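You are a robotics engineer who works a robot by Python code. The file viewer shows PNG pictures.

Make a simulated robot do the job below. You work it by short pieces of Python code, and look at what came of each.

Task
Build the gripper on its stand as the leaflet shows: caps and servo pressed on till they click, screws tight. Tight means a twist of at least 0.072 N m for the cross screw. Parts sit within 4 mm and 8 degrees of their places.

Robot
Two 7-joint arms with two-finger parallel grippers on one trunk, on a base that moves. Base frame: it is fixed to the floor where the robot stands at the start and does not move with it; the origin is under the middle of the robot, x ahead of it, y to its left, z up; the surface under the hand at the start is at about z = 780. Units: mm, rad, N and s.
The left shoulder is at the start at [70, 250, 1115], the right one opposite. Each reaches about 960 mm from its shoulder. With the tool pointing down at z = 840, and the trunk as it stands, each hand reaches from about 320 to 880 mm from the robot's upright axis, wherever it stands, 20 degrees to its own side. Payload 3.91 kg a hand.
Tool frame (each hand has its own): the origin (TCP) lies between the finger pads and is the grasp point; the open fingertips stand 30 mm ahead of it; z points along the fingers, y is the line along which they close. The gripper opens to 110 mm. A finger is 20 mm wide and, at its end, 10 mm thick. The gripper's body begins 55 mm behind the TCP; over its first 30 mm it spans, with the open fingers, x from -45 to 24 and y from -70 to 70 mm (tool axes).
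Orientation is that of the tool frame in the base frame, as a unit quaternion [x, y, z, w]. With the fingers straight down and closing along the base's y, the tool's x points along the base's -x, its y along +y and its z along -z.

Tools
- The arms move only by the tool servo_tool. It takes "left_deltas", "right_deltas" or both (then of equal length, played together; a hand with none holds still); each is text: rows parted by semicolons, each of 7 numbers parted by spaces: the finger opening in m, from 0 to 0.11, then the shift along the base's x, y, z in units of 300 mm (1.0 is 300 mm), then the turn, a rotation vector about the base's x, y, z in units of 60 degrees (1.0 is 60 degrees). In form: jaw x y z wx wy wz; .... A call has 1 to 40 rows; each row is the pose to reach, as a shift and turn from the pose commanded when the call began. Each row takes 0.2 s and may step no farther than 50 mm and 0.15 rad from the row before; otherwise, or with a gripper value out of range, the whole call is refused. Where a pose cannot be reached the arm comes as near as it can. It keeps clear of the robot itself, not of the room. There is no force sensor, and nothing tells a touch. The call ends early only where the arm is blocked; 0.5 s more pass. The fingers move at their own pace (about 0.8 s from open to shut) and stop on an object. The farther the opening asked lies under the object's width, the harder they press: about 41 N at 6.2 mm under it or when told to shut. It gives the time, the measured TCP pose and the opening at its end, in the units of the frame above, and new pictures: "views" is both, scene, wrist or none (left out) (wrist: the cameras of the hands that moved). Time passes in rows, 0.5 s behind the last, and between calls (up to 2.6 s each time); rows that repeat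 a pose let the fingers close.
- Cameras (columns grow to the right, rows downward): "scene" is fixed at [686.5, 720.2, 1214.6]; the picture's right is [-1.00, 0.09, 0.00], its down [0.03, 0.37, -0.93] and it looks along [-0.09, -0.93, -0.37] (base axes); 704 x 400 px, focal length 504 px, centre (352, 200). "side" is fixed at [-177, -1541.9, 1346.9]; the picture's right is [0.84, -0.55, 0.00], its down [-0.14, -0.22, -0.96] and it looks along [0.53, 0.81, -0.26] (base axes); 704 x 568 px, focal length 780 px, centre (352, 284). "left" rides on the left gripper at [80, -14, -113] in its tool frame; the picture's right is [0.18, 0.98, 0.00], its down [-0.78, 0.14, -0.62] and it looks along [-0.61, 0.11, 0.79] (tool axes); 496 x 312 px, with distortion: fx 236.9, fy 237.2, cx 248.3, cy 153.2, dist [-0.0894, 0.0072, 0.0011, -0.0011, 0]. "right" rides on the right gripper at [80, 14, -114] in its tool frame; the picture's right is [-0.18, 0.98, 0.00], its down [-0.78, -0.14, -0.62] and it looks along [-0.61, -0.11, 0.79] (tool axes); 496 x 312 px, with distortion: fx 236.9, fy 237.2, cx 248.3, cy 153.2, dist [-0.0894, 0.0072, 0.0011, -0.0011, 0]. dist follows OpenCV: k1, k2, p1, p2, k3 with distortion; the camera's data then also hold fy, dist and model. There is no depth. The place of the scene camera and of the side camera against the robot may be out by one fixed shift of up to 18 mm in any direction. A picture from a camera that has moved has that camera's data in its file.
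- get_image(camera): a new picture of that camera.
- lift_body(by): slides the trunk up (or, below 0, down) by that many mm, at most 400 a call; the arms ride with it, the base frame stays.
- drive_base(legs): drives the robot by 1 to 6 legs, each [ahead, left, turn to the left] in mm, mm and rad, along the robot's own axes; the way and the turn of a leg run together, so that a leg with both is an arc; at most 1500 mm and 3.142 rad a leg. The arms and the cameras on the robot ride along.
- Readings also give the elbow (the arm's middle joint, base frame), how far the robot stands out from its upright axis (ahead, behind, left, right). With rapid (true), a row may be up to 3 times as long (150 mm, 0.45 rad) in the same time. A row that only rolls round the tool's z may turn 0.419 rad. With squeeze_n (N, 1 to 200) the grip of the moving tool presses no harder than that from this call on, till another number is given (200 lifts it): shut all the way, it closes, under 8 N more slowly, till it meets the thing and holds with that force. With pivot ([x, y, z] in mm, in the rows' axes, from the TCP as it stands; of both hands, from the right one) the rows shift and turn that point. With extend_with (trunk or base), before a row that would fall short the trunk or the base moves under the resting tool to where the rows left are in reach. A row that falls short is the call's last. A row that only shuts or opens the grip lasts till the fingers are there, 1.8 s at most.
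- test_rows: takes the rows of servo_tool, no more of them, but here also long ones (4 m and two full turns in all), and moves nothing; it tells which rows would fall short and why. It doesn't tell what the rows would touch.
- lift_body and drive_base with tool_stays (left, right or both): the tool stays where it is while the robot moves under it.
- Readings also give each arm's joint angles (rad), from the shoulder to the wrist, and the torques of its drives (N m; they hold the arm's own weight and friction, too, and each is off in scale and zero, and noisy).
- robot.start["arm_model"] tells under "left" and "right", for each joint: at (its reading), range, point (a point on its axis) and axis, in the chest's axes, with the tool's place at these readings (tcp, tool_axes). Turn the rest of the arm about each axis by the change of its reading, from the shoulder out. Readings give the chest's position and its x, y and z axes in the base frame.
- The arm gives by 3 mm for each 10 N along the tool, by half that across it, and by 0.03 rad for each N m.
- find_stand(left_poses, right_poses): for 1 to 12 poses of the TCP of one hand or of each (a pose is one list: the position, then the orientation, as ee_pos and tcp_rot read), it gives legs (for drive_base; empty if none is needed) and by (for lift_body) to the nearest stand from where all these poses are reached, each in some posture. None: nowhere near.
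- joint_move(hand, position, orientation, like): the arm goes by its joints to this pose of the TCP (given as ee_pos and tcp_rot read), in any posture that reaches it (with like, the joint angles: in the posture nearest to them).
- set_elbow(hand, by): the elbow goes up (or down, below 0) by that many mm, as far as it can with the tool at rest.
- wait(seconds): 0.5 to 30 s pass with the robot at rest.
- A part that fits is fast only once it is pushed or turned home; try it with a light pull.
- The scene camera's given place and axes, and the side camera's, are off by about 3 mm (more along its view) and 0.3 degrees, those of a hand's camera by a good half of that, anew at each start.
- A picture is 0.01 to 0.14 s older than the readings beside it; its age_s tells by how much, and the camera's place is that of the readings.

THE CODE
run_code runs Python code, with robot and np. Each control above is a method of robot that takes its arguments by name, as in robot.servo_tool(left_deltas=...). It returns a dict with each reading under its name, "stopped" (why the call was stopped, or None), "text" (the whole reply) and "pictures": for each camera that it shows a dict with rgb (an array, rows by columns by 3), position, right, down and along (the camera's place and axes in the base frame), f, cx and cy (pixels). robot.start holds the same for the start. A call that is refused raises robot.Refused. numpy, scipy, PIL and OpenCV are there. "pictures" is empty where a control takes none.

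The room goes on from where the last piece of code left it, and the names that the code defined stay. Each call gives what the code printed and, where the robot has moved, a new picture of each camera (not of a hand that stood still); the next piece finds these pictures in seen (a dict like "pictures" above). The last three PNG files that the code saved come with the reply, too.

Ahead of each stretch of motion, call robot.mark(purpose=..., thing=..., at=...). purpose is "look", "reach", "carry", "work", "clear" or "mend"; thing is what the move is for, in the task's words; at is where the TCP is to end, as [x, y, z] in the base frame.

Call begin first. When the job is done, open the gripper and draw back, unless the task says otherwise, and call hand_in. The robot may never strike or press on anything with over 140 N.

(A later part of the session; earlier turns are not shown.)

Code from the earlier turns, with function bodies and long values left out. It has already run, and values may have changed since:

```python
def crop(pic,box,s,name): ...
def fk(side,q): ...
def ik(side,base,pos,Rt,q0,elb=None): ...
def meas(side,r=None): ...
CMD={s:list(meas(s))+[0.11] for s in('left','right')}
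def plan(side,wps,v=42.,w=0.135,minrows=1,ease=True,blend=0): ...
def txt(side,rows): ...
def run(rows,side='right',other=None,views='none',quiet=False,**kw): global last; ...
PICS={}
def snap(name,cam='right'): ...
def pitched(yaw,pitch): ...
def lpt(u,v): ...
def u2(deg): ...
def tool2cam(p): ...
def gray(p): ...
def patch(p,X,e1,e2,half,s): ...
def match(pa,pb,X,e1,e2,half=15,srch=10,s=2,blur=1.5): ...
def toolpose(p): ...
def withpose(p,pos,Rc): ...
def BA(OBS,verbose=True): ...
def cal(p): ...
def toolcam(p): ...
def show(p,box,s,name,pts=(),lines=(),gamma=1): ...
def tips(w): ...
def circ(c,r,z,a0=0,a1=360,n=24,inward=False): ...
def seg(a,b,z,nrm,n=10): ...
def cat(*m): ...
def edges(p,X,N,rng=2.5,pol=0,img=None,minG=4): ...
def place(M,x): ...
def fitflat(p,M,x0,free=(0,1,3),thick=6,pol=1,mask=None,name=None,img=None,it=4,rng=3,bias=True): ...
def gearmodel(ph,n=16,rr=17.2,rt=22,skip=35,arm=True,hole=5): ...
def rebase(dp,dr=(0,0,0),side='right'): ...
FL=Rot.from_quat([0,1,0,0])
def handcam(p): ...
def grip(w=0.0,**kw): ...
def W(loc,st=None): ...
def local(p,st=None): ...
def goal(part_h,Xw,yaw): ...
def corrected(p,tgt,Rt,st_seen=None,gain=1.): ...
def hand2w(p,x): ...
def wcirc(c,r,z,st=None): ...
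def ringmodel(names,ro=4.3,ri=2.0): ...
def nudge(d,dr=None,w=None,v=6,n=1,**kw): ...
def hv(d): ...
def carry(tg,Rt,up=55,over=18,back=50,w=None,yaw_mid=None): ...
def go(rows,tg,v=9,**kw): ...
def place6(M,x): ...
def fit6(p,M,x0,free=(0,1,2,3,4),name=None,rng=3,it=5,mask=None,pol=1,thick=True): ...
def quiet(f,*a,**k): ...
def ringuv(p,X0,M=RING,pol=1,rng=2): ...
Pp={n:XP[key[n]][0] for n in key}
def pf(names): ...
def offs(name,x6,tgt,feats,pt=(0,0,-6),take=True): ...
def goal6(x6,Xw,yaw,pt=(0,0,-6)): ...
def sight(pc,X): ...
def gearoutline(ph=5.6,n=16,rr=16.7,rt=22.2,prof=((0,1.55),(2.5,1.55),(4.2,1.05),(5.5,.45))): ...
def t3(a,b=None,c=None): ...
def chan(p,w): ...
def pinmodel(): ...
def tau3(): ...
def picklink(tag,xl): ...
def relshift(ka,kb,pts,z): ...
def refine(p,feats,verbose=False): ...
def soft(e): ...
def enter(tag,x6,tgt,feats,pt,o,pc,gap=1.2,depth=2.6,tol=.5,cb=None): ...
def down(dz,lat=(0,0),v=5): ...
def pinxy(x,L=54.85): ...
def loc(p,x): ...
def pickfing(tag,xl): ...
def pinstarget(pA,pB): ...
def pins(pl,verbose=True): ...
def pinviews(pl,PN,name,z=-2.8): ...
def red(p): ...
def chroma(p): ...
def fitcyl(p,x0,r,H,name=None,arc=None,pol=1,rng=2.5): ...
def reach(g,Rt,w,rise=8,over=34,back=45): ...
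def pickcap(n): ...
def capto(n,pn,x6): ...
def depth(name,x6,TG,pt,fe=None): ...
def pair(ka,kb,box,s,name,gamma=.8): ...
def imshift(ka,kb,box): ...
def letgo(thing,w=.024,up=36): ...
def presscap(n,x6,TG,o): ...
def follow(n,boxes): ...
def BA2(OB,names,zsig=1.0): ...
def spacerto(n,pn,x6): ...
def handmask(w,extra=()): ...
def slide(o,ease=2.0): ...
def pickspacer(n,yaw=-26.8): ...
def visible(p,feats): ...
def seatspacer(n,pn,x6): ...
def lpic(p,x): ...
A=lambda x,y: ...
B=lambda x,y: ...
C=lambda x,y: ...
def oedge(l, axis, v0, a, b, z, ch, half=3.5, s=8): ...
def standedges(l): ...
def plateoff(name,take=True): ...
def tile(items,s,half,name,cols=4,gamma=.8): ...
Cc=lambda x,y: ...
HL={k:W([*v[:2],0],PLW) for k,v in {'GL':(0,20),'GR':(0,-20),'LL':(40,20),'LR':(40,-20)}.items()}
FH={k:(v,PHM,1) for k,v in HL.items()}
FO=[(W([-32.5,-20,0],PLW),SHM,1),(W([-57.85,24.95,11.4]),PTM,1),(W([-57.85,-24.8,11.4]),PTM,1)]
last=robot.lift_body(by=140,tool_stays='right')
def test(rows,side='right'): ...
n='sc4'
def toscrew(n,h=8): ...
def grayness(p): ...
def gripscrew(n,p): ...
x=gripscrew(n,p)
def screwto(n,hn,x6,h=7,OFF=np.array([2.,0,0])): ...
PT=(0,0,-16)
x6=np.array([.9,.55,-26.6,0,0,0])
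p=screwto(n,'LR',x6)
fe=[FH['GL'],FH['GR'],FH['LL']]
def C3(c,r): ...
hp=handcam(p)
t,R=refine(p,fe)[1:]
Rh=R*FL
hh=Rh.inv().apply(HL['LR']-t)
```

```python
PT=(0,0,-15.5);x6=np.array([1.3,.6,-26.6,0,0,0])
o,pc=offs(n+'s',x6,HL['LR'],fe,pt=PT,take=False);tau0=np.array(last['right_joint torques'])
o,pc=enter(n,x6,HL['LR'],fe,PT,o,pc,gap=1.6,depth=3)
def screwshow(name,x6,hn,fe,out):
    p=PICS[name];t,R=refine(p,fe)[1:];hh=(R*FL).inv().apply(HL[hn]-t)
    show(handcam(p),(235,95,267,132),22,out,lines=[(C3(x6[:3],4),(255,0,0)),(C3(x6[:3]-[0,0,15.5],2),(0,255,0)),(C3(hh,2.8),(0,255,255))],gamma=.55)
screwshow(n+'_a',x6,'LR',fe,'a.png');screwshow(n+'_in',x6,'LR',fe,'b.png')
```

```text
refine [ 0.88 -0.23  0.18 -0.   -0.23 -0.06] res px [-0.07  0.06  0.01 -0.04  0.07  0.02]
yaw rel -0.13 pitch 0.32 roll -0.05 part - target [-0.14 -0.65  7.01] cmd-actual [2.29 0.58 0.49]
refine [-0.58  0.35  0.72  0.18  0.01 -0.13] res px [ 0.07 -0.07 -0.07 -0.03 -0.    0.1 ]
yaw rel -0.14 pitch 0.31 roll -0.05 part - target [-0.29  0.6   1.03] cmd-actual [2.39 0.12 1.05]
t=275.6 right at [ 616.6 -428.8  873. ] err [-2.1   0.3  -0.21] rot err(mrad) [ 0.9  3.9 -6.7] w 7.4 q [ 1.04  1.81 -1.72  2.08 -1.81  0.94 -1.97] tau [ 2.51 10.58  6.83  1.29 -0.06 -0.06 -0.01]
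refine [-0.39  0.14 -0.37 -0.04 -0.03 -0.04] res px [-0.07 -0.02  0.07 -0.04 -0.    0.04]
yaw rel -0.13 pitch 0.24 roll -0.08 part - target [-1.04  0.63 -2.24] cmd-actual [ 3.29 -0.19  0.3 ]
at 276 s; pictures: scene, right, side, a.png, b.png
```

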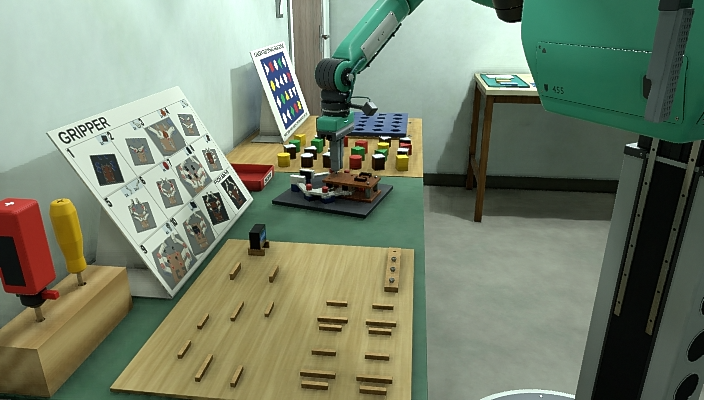

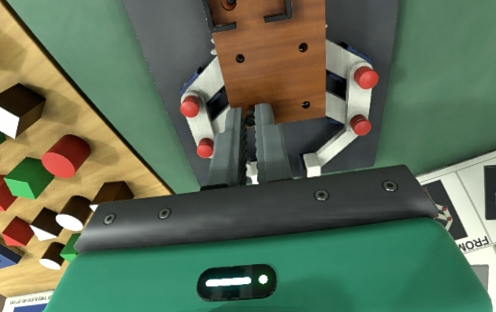

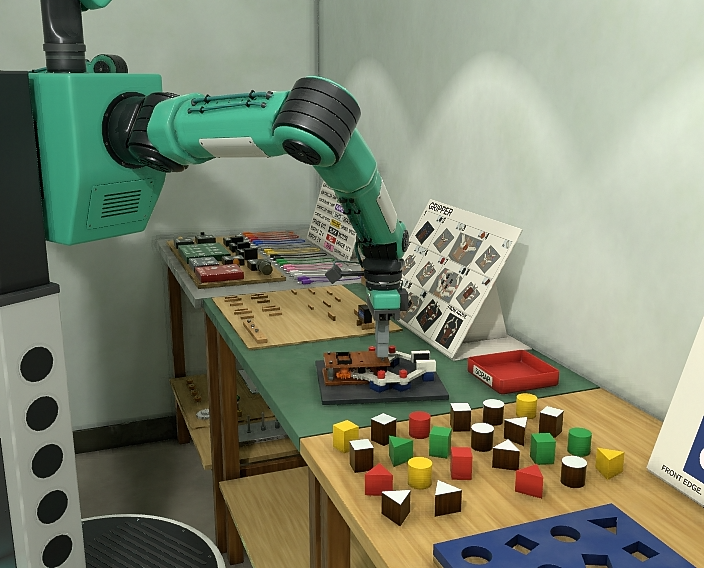

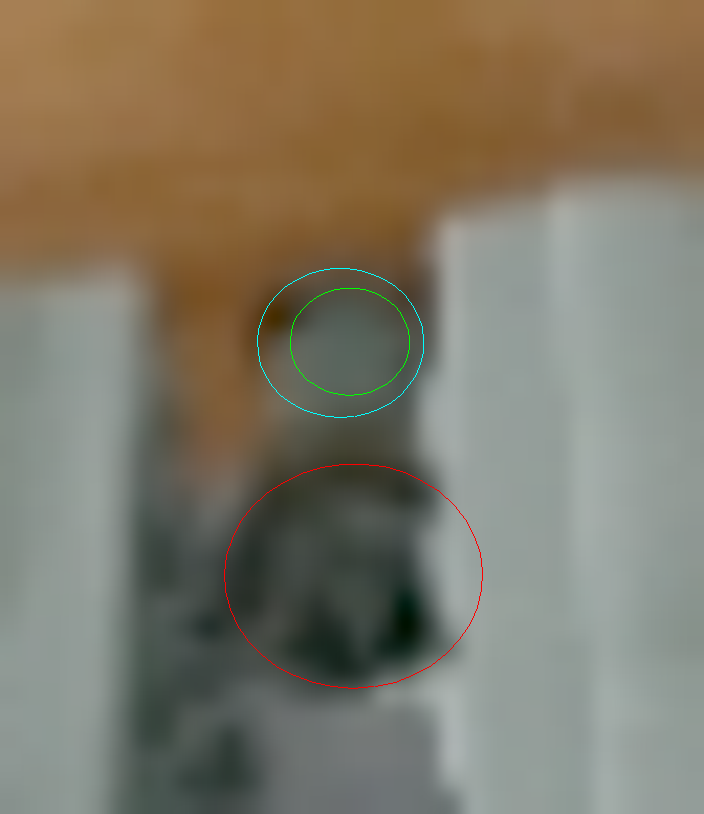

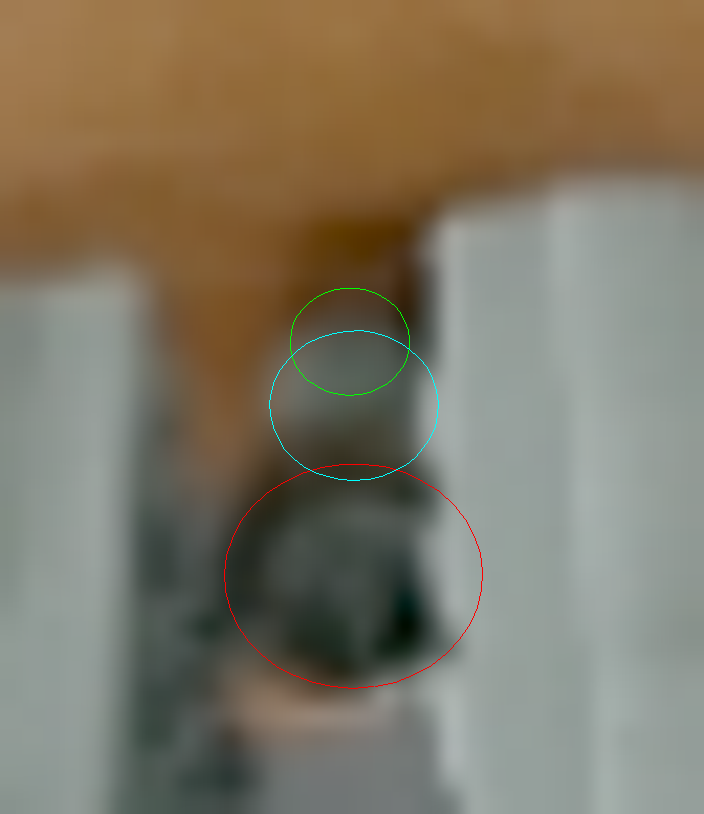

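```python
c=CMD['right'][0];R=CMD['right'][1];e=soft(-o)
run([(c+[e[0],e[1],-d],R,0) for d in(1.2,2.8,4.3)])
o,pc=offs(n+'_e',x6,HL['LR'],fe,pt=PT);screwshow(n+'_e',x6,'LR',fe,'a.png')
```

```text
t=276.5 right at [ 617.3 -430.2  869.3] err [-2.1  -0.67  0.39] rot err(mrad) [ 1.4  5.8 -6.7] w 7.4 q [ 1.04  1.81 -1.72  2.07 -1.81  0.93 -1.98] tau [ 2.5  11.01  6.91  0.71  0.03 -0.07  0.  ]
refine [-0.15  0.56  0.05 -0.09  0.01  1.63] res px [-0.18 -0.14 -0.01  0.16  0.29 -0.03]
yaw rel -0.06 pitch 0.33 roll -0.11 part - target [-0.26 -0.76 -6.22] cmd-actual [ 3.14  0.78 -0.03]
at 277 s; pictures: scene, right, side, a.png
```

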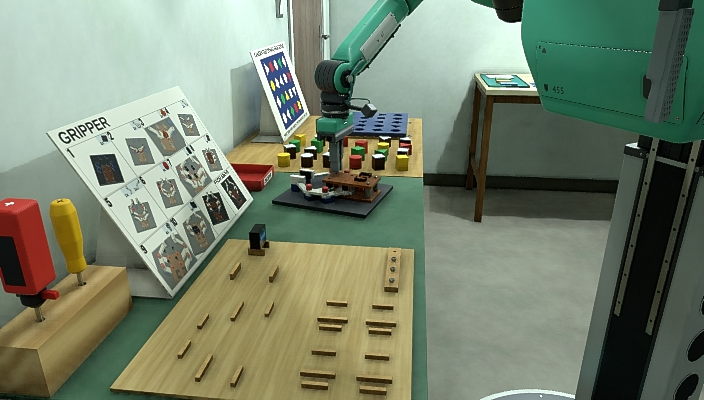

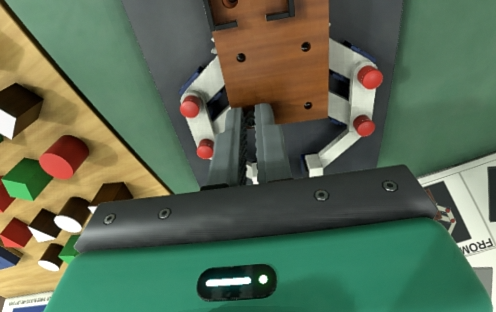

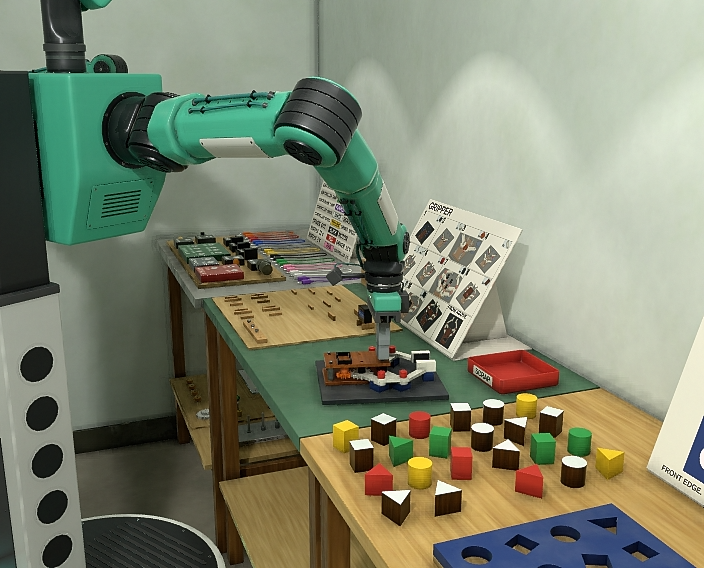

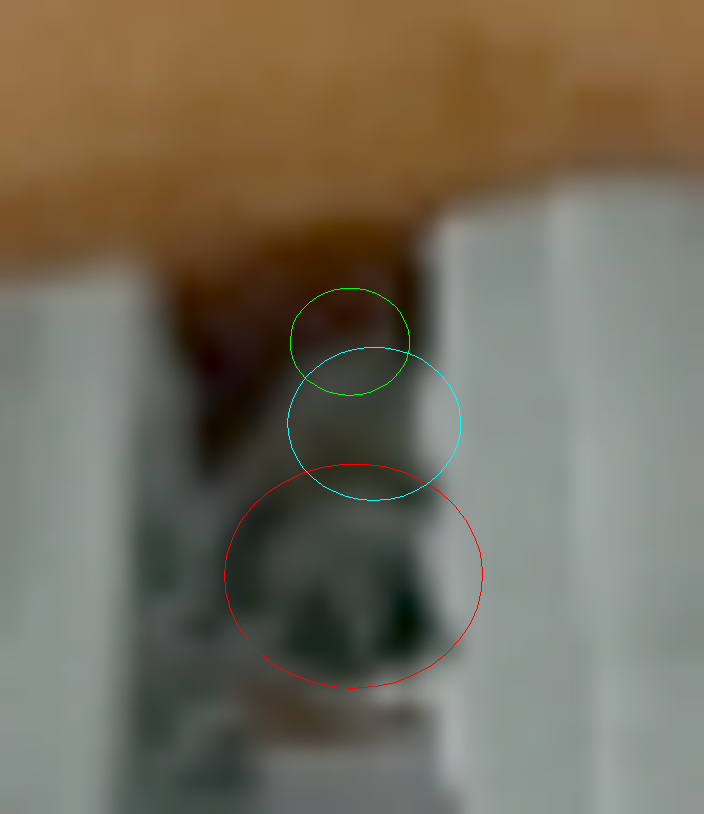

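```python
TGs={k:np.array([*(.3*HL[k][:2]+.7*Pp[k][:2]),HL[k][2]]) for k in HL}
o=o+HL['LR']-TGs['LR'];print(o)
c=CMD['right'][0];R=CMD['right'][1];e=soft(-o)
run([(c+[e[0],e[1],-d],R,0) for d in(0.3,1.0,1.8)])
o,pc=offs(n+'_g',x6,TGs['LR'],fe,pt=PT);screwshow(n+'_g',x6,'LR',fe,'a.png')
```

```text
[-0.32 -1.02 -6.22]
t=277.3 right at [ 617.8 -428.6  867.8] err [-1.8   0.29  0.69] rot err(mrad) [ 3.3  5.4 -6.7] w 7.4 q [ 1.03  1.8  -1.72  2.07 -1.81  0.93 -1.98] tau [ 2.   10.86  6.32  0.94 -0.21 -0.04 -0.01]
refine [-1.12  0.02  0.42 -0.07  0.1   1.17] res px [-0.07 -0.14 -0.07  0.11  0.16  0.02]
yaw rel -0.08 pitch 0.30 roll -0.01 part - target [ 0.34  0.15 -6.89] cmd-actual [ 2.74  0.31 -1.15]
at 277 s; pictures: scene, side, a.png
```

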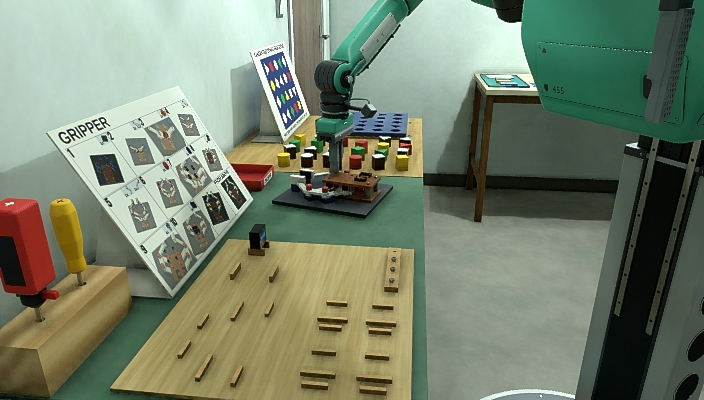

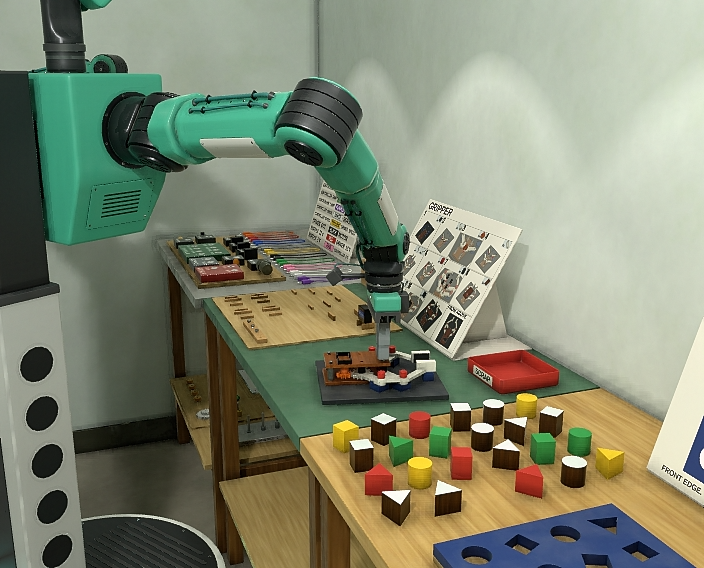

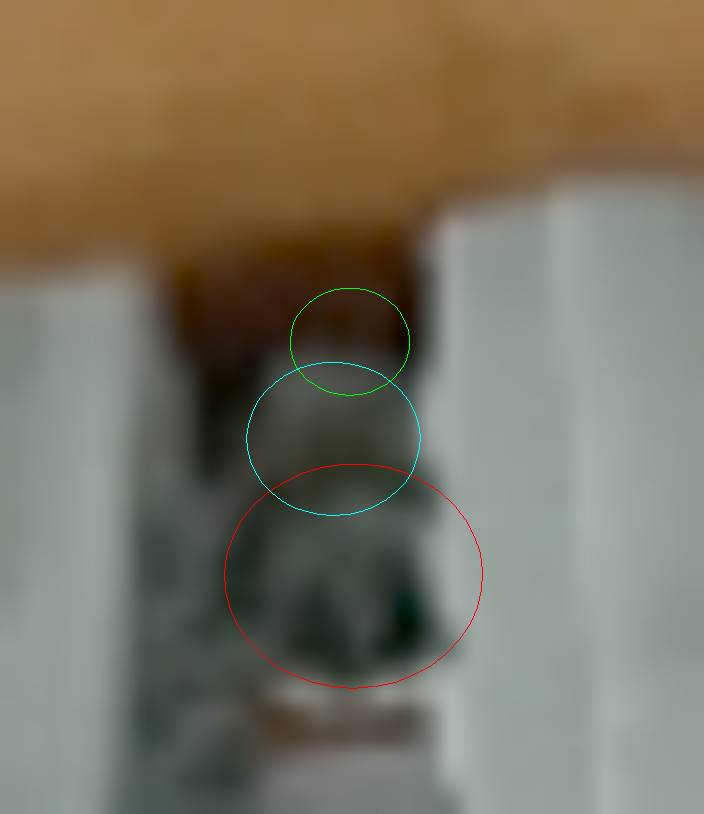

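```python
letgo('screw',w=.018,up=26)
p=snap(n+'_f');pc,t,R=refine(p,fe,True)
X=Pp['LR'];show(pc,(232,75,272,120),20,'a.png',lines=[(C3(X+[0,0,14.8],4),(255,0,0)),(C3(HL['LR'],2.8),(0,255,255))],gamma=.7)
ps=robot.get_image(camera='scene')['pictures']['scene'];pd_=robot.get_image(camera='side')['pictures']['side']
crop(ps,(310,160,385,205),12,'b.png');crop(pd_,(340,335,410,380),12,'c.png')
```

```text
refine [-0.57  0.42  0.28  0.1   0.17  0.68] res px [-0.01 -0.07 -0.1   0.07  0.12 -0.02]
at 279 s; pictures: scene, right, side, a.png, b.png, c.png
```

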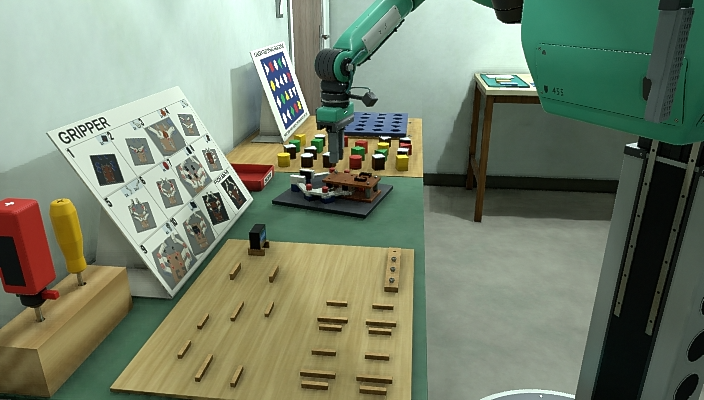

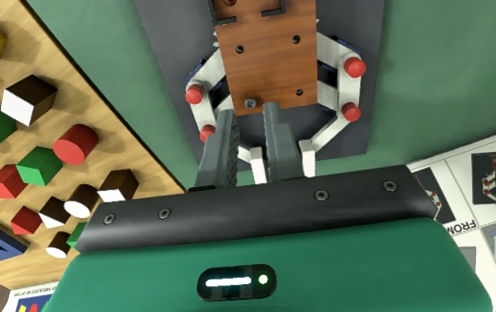

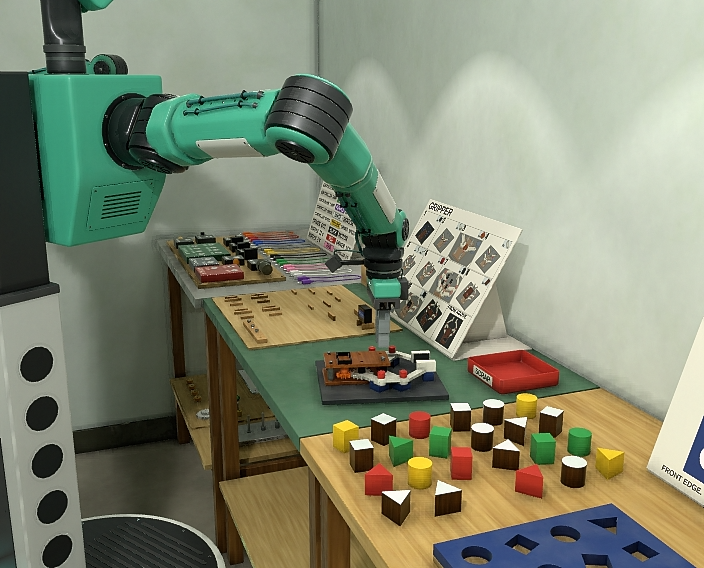

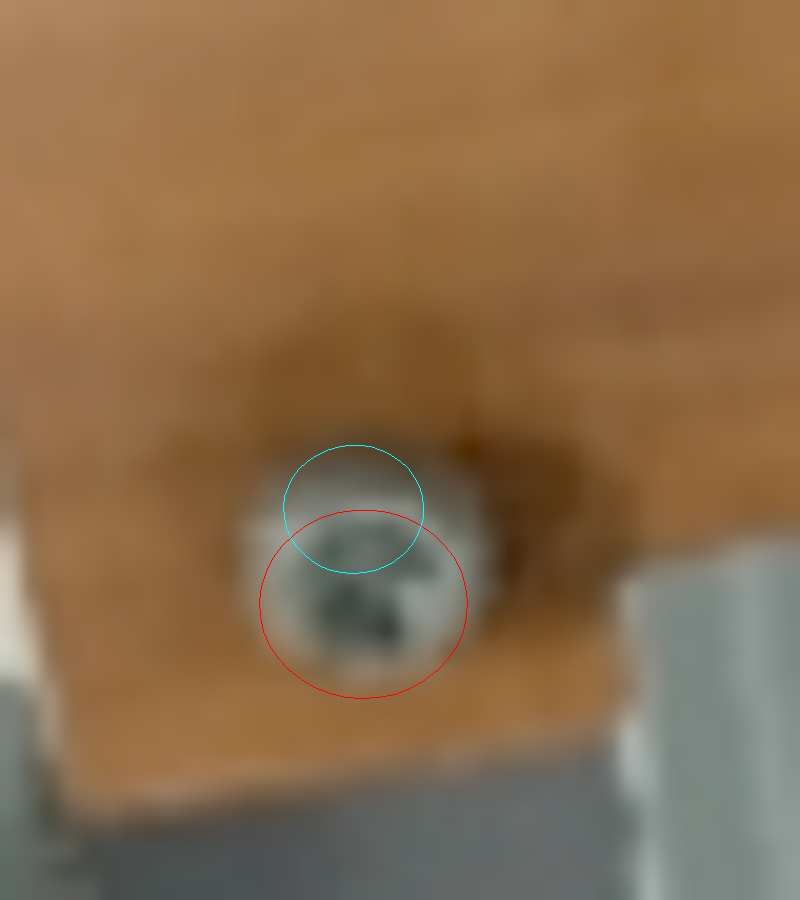

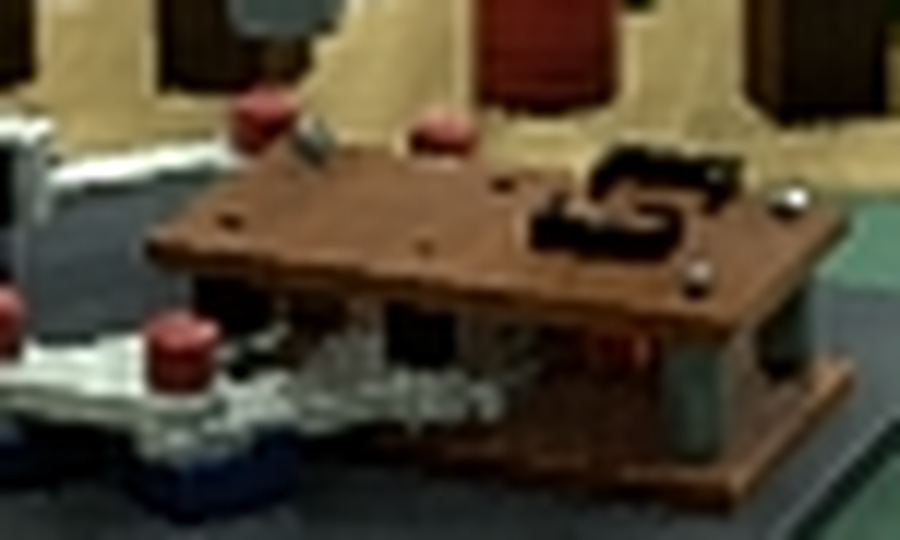

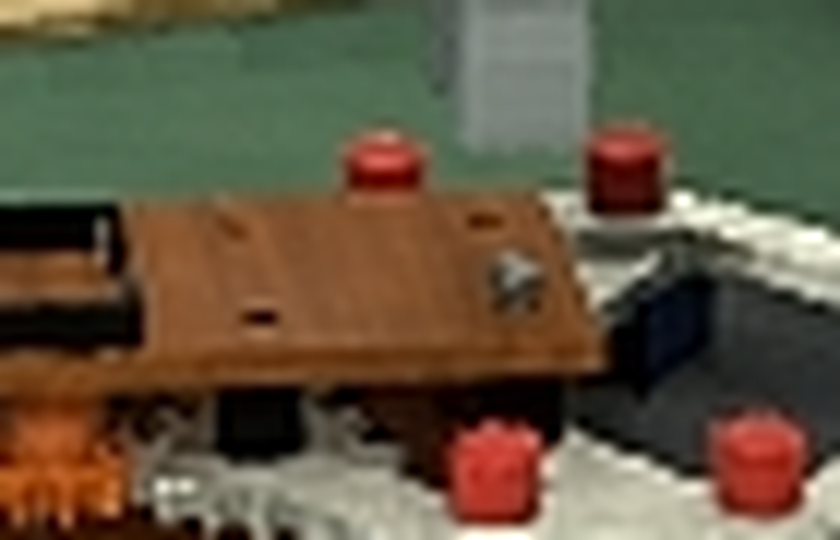

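```python
OFFB=np.array([2.5,-.5,0])
def fetchscrew(n):
    g,p=toscrew(n);x=gripscrew(n,p)
    if abs(x[1]-.6)>.9:
        nudge(soft((CMD['right'][1]*FL).apply([0,x[1]-.6,0])));p=snap(n+'d');x=fitcyl(grayness(handcam(p)),[0,.6,-25.7],4.3,4,rng=3,name='c.png')
    z1=toolpose(PICS[n+'d'])[0][2];grip(0.0,squeeze_n=25);p=snap(n+'c');z2=toolpose(p)[0][2]
    z=802.7-(.35*z1+.35*z2+.3*(CMD['right'][0][2]+.7))
    assert 6.3<last['right_gripper_width']<8.6
    return np.array([x[0]+.55*(-25.7-z)+.25,.6,z,0,0,0])
n='sc3';x6=fetchscrew(n);print(x6)
p=screwto(n,'LL',x6,h=6,OFF=np.array([2.6,.4,.3]));fe=[FH['GL'],FH['GR']]
o,pc=offs(n+'s',x6,TGs['LL'],fe,pt=PT,take=False);screwshow(n+'s',x6,'LL',fe,'a.png')
```

```text
t=282.0 right at [543.8 -53.4 836.5] err [ 0.07  0.64 -0.1 ] rot err(mrad) [-3.9  0.9 -6.7] w 18.7 q [ 1.01  0.87 -1.7   2.27 -2.22  1.4  -0.83] tau [14.42  4.99  6.02  4.96 -0.11 -0.09 -0.07]
cmd-act [ 0.93 -0.96  0.31]
fit [ -0.32  -0.47 -33.84   0.  ] n 56 rms 0.27 bias 0.11
fit [ -0.33  -0.47 -33.84   0.  ] n 56 rms 0.27 bias 0.12
t=283.1 right at [539.6 -53.8 828.7] err [-3.35  1.04  0.24] rot err(mrad) [-1.9  0.5 -6.7] w 18.7 q [ 0.99  0.87 -1.71  2.26 -2.24  1.38 -0.83] tau [15.34  5.22  6.26  5.34 -0.03  0.06  0.02]
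fit [  0.59   0.86 -25.7    0.  ] n 60 rms 0.26 bias 0.43
t=284.4 right at [540.5 -54.8 829.6] err [-2.45  0.04  1.14] rot err(mrad) [-3.4  2.9 -6.7] w 7.6 q [ 0.99  0.87 -1.71  2.26 -2.24  1.38 -0.84] tau [13.89  5.75  5.29  4.27 -0.1   0.08 -0.05]
[  1.14   0.6  -26.23   0.     0.     0.  ]
t=288.5 right at [ 636.3 -393.2  881.8] err [-0.99  0.42  0.72] rot err(mrad) [-1.   4.4 -6.7] w 7.6 q [ 1.09  1.74 -1.7   2.1  -1.83  1.02 -1.89] tau [ 4.2   9.58  7.15  1.48 -0.08  0.07  0.  ]
refine [-0.51 -0.09 -0.16 -0.14  0.13  0.63] res px [-0.06 -0.17  0.05  0.15]
yaw rel -0.05 pitch 0.14 roll -0.12 part - target [0.34 0.03 6.21] cmd-actual [2.09 0.11 0.09]
at 289 s; pictures: scene, right, side, b.png, c.png, a.png
```

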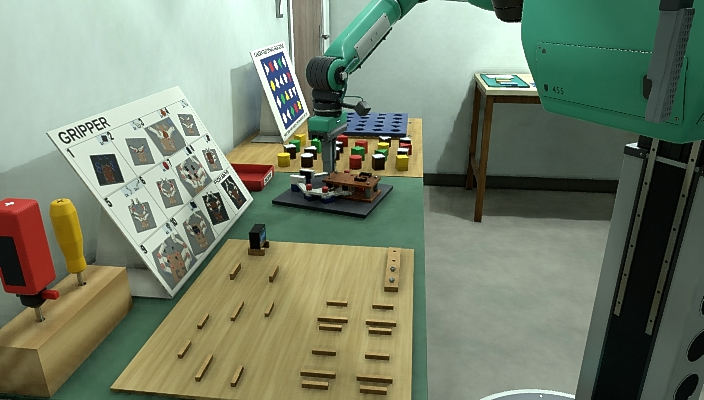

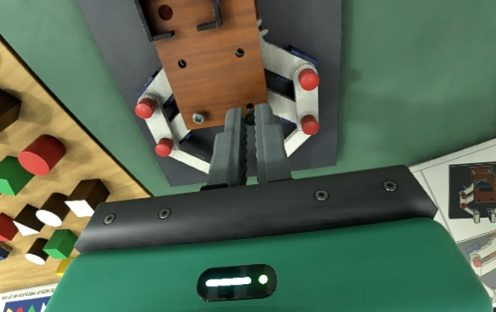

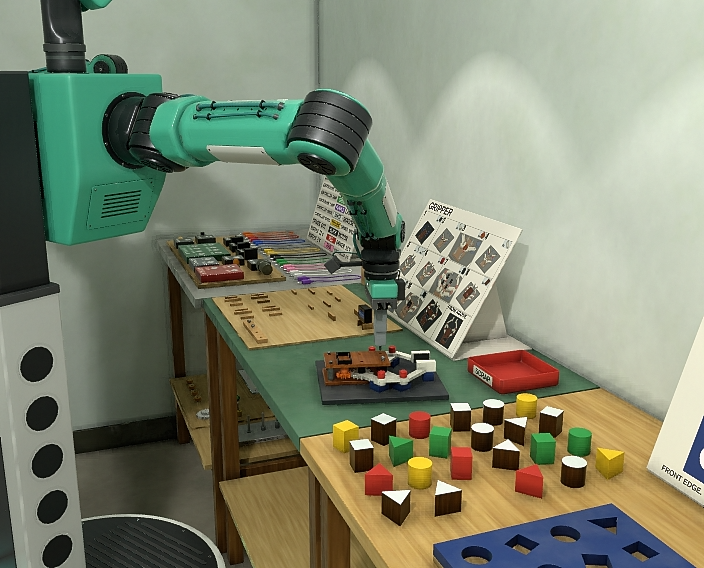

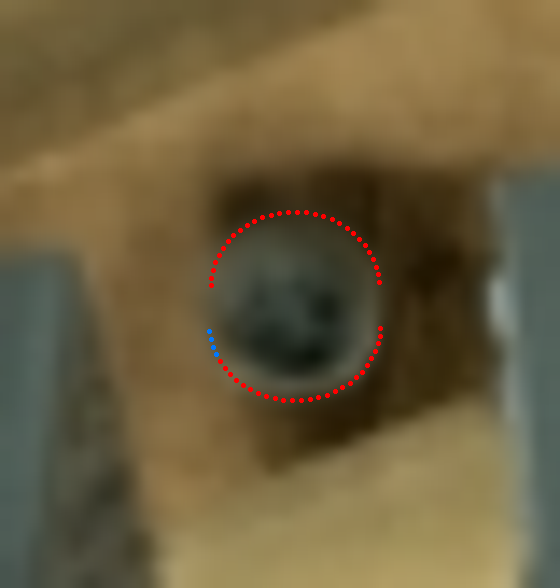

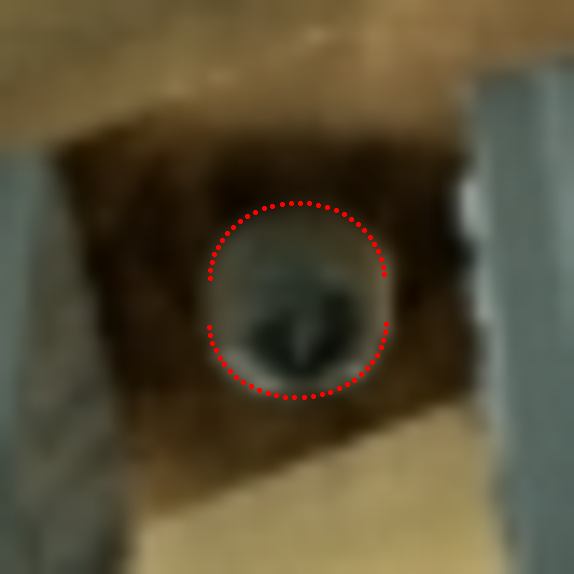

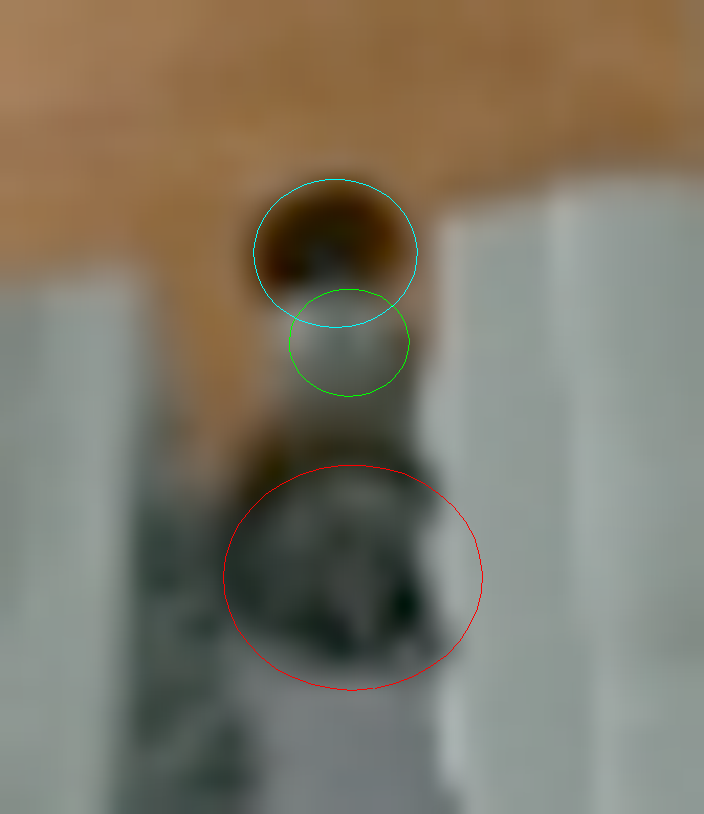

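```python
def setscrew(n,hn,x6,fe,o,pc):
    TG=TGs[hn]
    o,pc=enter(n,x6,TG,fe,PT,o,pc,gap=1.6,depth=3.2)
    screwshow(n+'_in',x6,hn,fe,'a.png')
    assert o[2]<-2.2 and np.hypot(*o[:2])<1.5
    c=CMD['right'][0];R=CMD['right'][1];e=soft(-o)*.85;dz=7.3+o[2]
    run([(c+[e[0],e[1],-dz*f],R,0) for f in(.3,.7,1)])
    o,pc=offs(n+'_e',x6,TG,fe,pt=PT);screwshow(n+'_e',x6,hn,fe,'b.png')
    assert o[2]<-5.5
    letgo('screw',w=.018,up=26)
    p=snap(n+'_f');pc,t,R=refine(p,fe,True)
    show(pc,(185,45,315,135),9,'c.png',lines=[(C3(Pp[k]+[0,0,12.8],4),(255,0,0)) for k in Pp],gamma=.7)
setscrew(n,'LL',x6,fe,o,pc)
```

```text
refine [-1.02 -0.2   0.13 -0.17  0.25  0.49] res px [-0.   -0.14 -0.03  0.12]
yaw rel -0.06 pitch 0.19 roll -0.19 part - target [-0.46 -0.44  1.61] cmd-actual [2.29 0.66 0.08]
t=290.3 right at [ 635.8 -394.5  873.7] err [-1.14 -1.18  2.03] rot err(mrad) [-1.5  2.4 -6.7] w 7.6 q [ 1.08  1.73 -1.71  2.09 -1.84  1.   -1.88] tau [ 4.18 10.1   6.79  0.88  0.03 -0.02 -0.09]
refine [ 0.02  0.45 -0.17 -0.06  0.03  0.54] res px [-0.03 -0.17  0.05  0.16]
yaw rel -0.10 pitch 0.12 roll -0.16 part - target [ 0.36  0.01 -2.13] cmd-actual [ 1.71  0.39 -0.99]
Traceback (most recent call last):
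  File "code121", line 13, in <module>
    setscrew(n,'LL',x6,fe,o,pc)
    ~~~~~~~~^^^^^^^^^^^^^^^^^^^
  File "code121", line 5, in setscrew
    assert o[2]<-2.2 and np.hypot(*o[:2])<1.5
           ^^^^^^^^^^^^^^^^^^^^^^^^^^^^^^^^^^
AssertionError
at 290 s; pictures: scene, right, side, a.png
```

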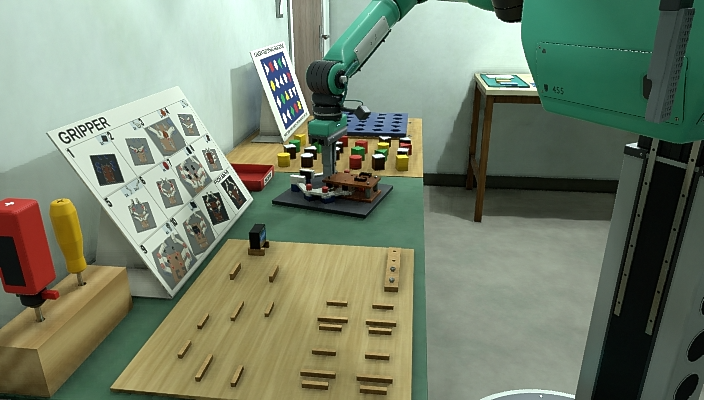

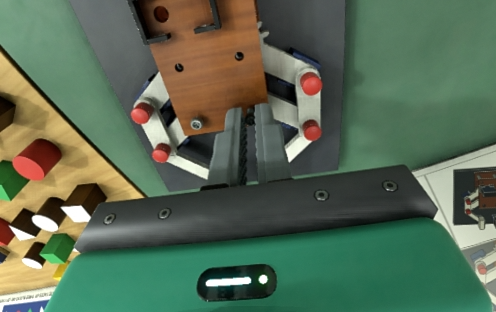

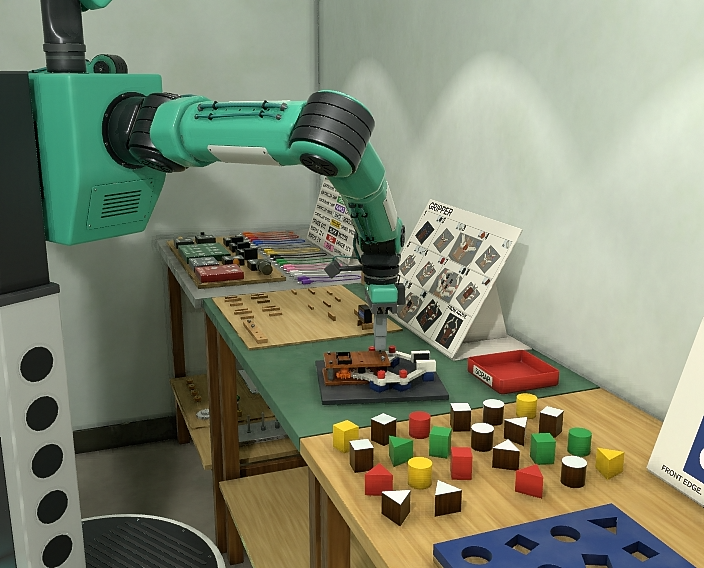

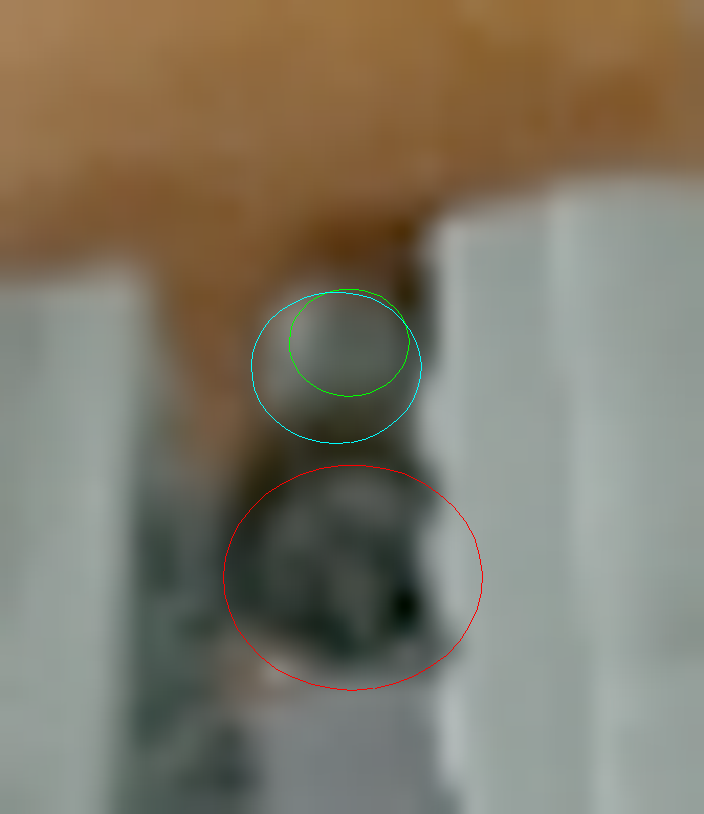

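```python
c=CMD['right'][0];R=CMD['right'][1];e=soft(-o)*.85
run([(c+[e[0],e[1],-d],R,0) for d in(1.2,2.5)])
o,pc=offs(n+'_e',x6,TGs['LL'],fe,pt=PT);screwshow(n+'_e',x6,'LL',fe,'b.png')
```

```text
t=290.9 right at [ 634.7 -392.9  869.8] err [-2.12  0.43  0.63] rot err(mrad) [-1.   4.4 -6.7] w 7.6 q [ 1.07  1.73 -1.71  2.09 -1.84  0.99 -1.88] tau [ 4.17  9.76  6.7   1.56 -0.05 -0.13  0.04]
refine [-0.44  0.22 -0.13 -0.07  0.1   0.39] res px [-0.02 -0.12  0.02  0.1 ]
yaw rel -0.07 pitch 0.24 roll -0.21 part - target [-0.75  0.03 -4.93] cmd-actual [ 2.61  0.37 -0.69]
at 291 s; pictures: scene, side, b.png
```

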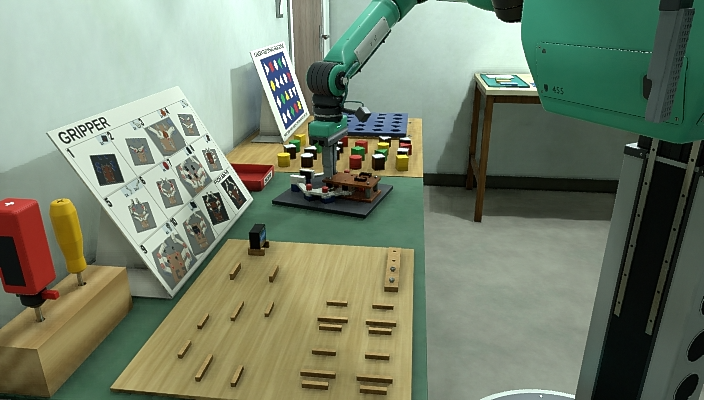

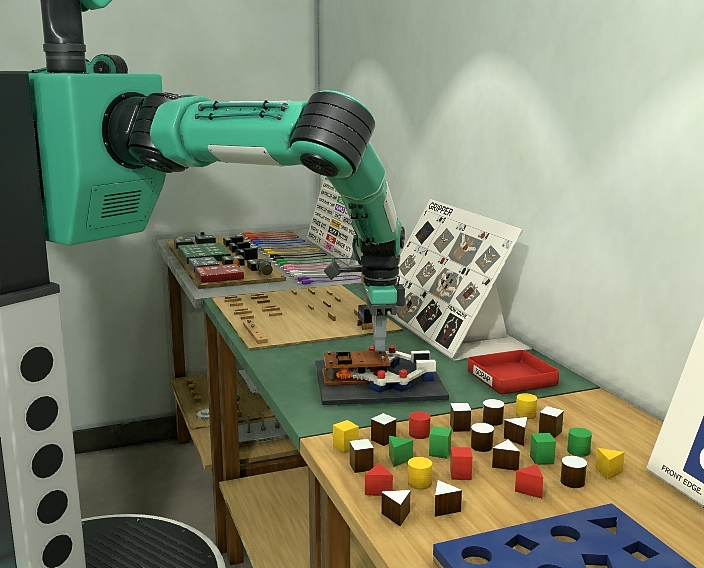

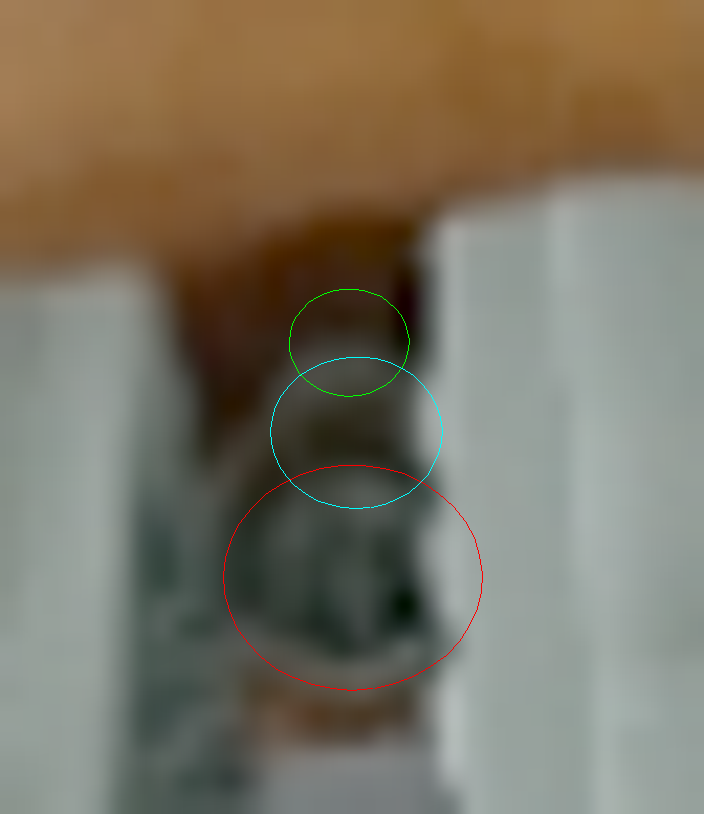

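```python
c=CMD['right'][0];R=CMD['right'][1];e=soft(-o)*.85
run([(c+[e[0],e[1],-d],R,0) for d in(1.1,2.3)])
o,pc=offs(n+'_g',x6,TGs['LL'],fe,pt=PT)
def leavescrew(n,fe):
    letgo('screw',w=.018,up=26)
    p=snap(n+'_f');pc,t,R=refine(p,fe,True)
    show(pc,(185,45,315,145),9,'c.png',lines=[(C3(Pp[k]+[0,0,12.8],4),(255,0,0)) for k in Pp],gamma=.7)
leavescrew(n,fe)
```

```text
t=291.5 right at [ 635.1 -394.   867.6] err [-2.02 -0.65  0.73] rot err(mrad) [-1.   4.4 -6.7] w 7.6 q [ 1.07  1.72 -1.71  2.08 -1.85  0.99 -1.88] tau [ 4.38 10.5   6.81  1.85 -0.06 -0.08 -0.01]
refine [ 0.48  0.7   0.01 -0.01 -0.02  0.27] res px [ 0.02 -0.1   0.01  0.11]
yaw rel -0.12 pitch 0.22 roll -0.21 part - target [ 0.08 -0.07 -7.11] cmd-actual [ 2.1   0.45 -0.82]
refine [ 0.12 -0.27  0.07 -0.21  0.05  0.73] res px [-0.04 -0.19  0.04  0.22]
at 293 s; pictures: scene, right, side, c.png
```

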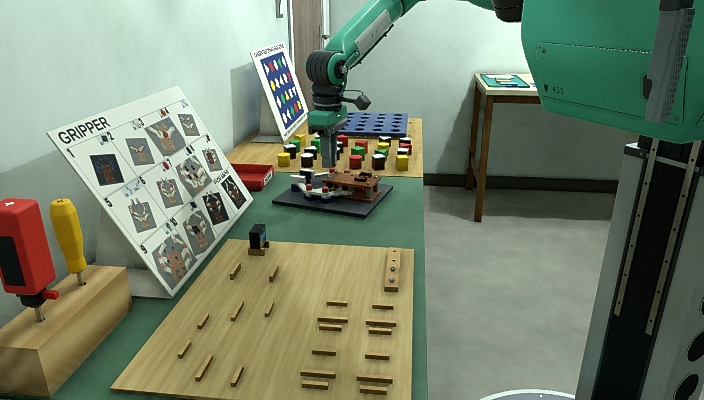

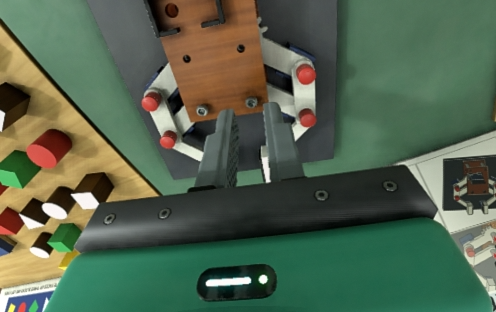

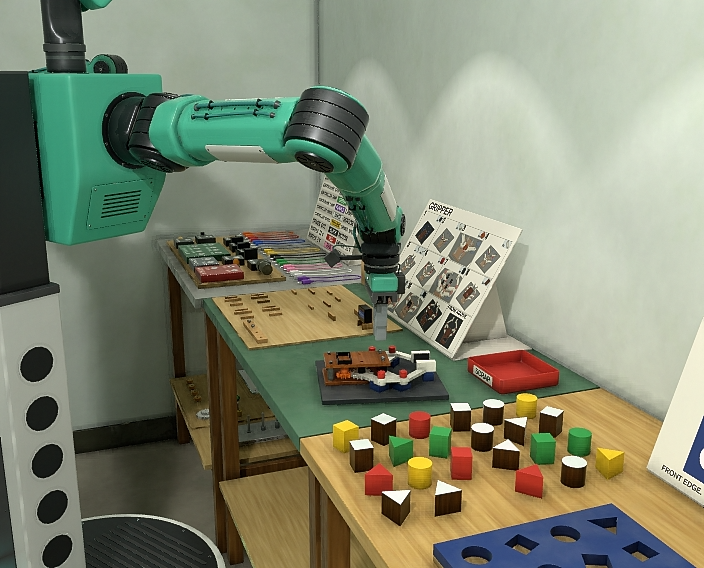

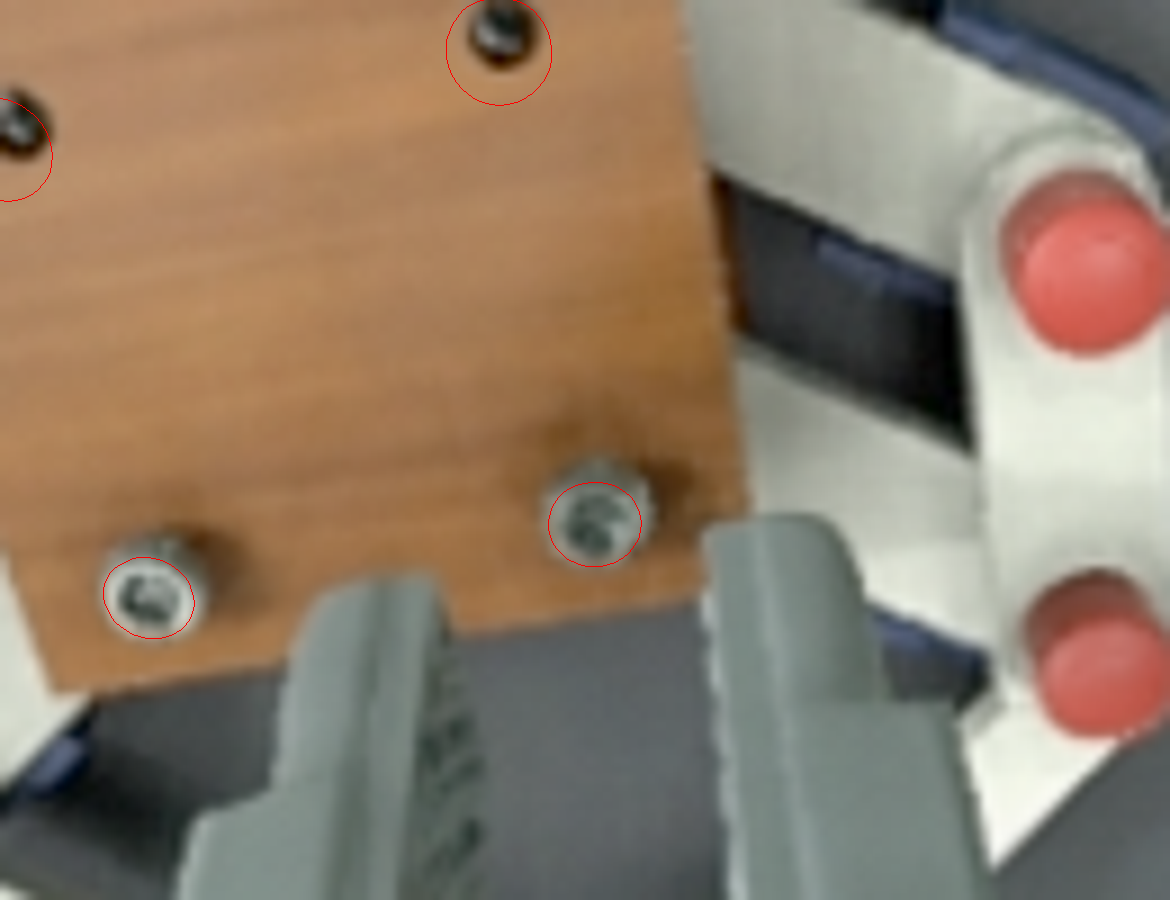

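```python
n='sc2';x6=fetchscrew(n);print(x6)
p=screwto(n,'GR',x6,h=6,OFF=np.array([2.3,.3,0]));fe=[FH['GL']]+FO
o,pc=offs(n+'s',x6,TGs['GR'],fe,pt=PT,take=False);screwshow(n+'s',x6,'GR',fe,'a.png')
```

```text
t=296.1 right at [549.7 -18.4 837.2] err [-1.73  0.44  0.6 ] rot err(mrad) [-1.   4.4 -6.7] w 18.6 q [ 1.04  0.78 -1.7   2.21 -2.18  1.42 -0.81] tau [17.22  3.07  7.08  4.84  0.12  0.08  0.02]
cmd-act [ 1.59 -0.32 -0.4 ]
fit [ -0.11  -0.06 -34.2    0.  ] n 56 rms 0.43 bias 0.32
fit [ -0.1   -0.06 -34.2    0.  ] n 56 rms 0.43 bias 0.31
t=297.6 right at [548.7 -19.7 828.6] err [-2.34 -0.32  0.5 ] rot err(mrad) [-1.   4.4 -6.7] w 18.6 q [ 1.03  0.78 -1.71  2.2  -2.19  1.4  -0.81] tau [16.85  3.5   6.48  4.67  0.01 -0.05 -0.05]
fit [  0.42  -0.17 -25.7    0.  ] n 60 rms 0.21 bias 0.48
t=298.4 right at [549.7 -18.9 827.9] err [-1.34  0.48 -0.2 ] rot err(mrad) [ 0.   0.  -4.7] w 7.8 q [ 1.03  0.78 -1.71  2.2  -2.2   1.4  -0.81] tau [16.43  4.74  6.55  3.77 -0.07 -0.03 -0.06]
[  0.68   0.6  -25.72   0.     0.     0.  ]
t=302.7 right at [ 582.1 -411.6  879.3] err [-1.44 -0.39 -0.97] rot err(mrad) [ 1.9 -0.5 -4.7] w 7.9 q [ 1.03  1.86 -1.75  2.19 -1.89  0.93 -1.89] tau [ 2.   10.24  6.24  1.13  0.03  0.04  0.01]
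refine [ 0.32  0.12 -0.42  0.47  0.71  0.03] res px [ 0.14 -0.77 -0.21 -0.85  0.37  0.5  -0.22  0.33]
yaw rel -0.07 pitch 0.08 roll 0.13 part - target [ 1.02 -0.19  4.72] cmd-actual [1.21 0.4  1.28]
at 303 s; pictures: scene, right, side, b.png, c.png, a.png
```

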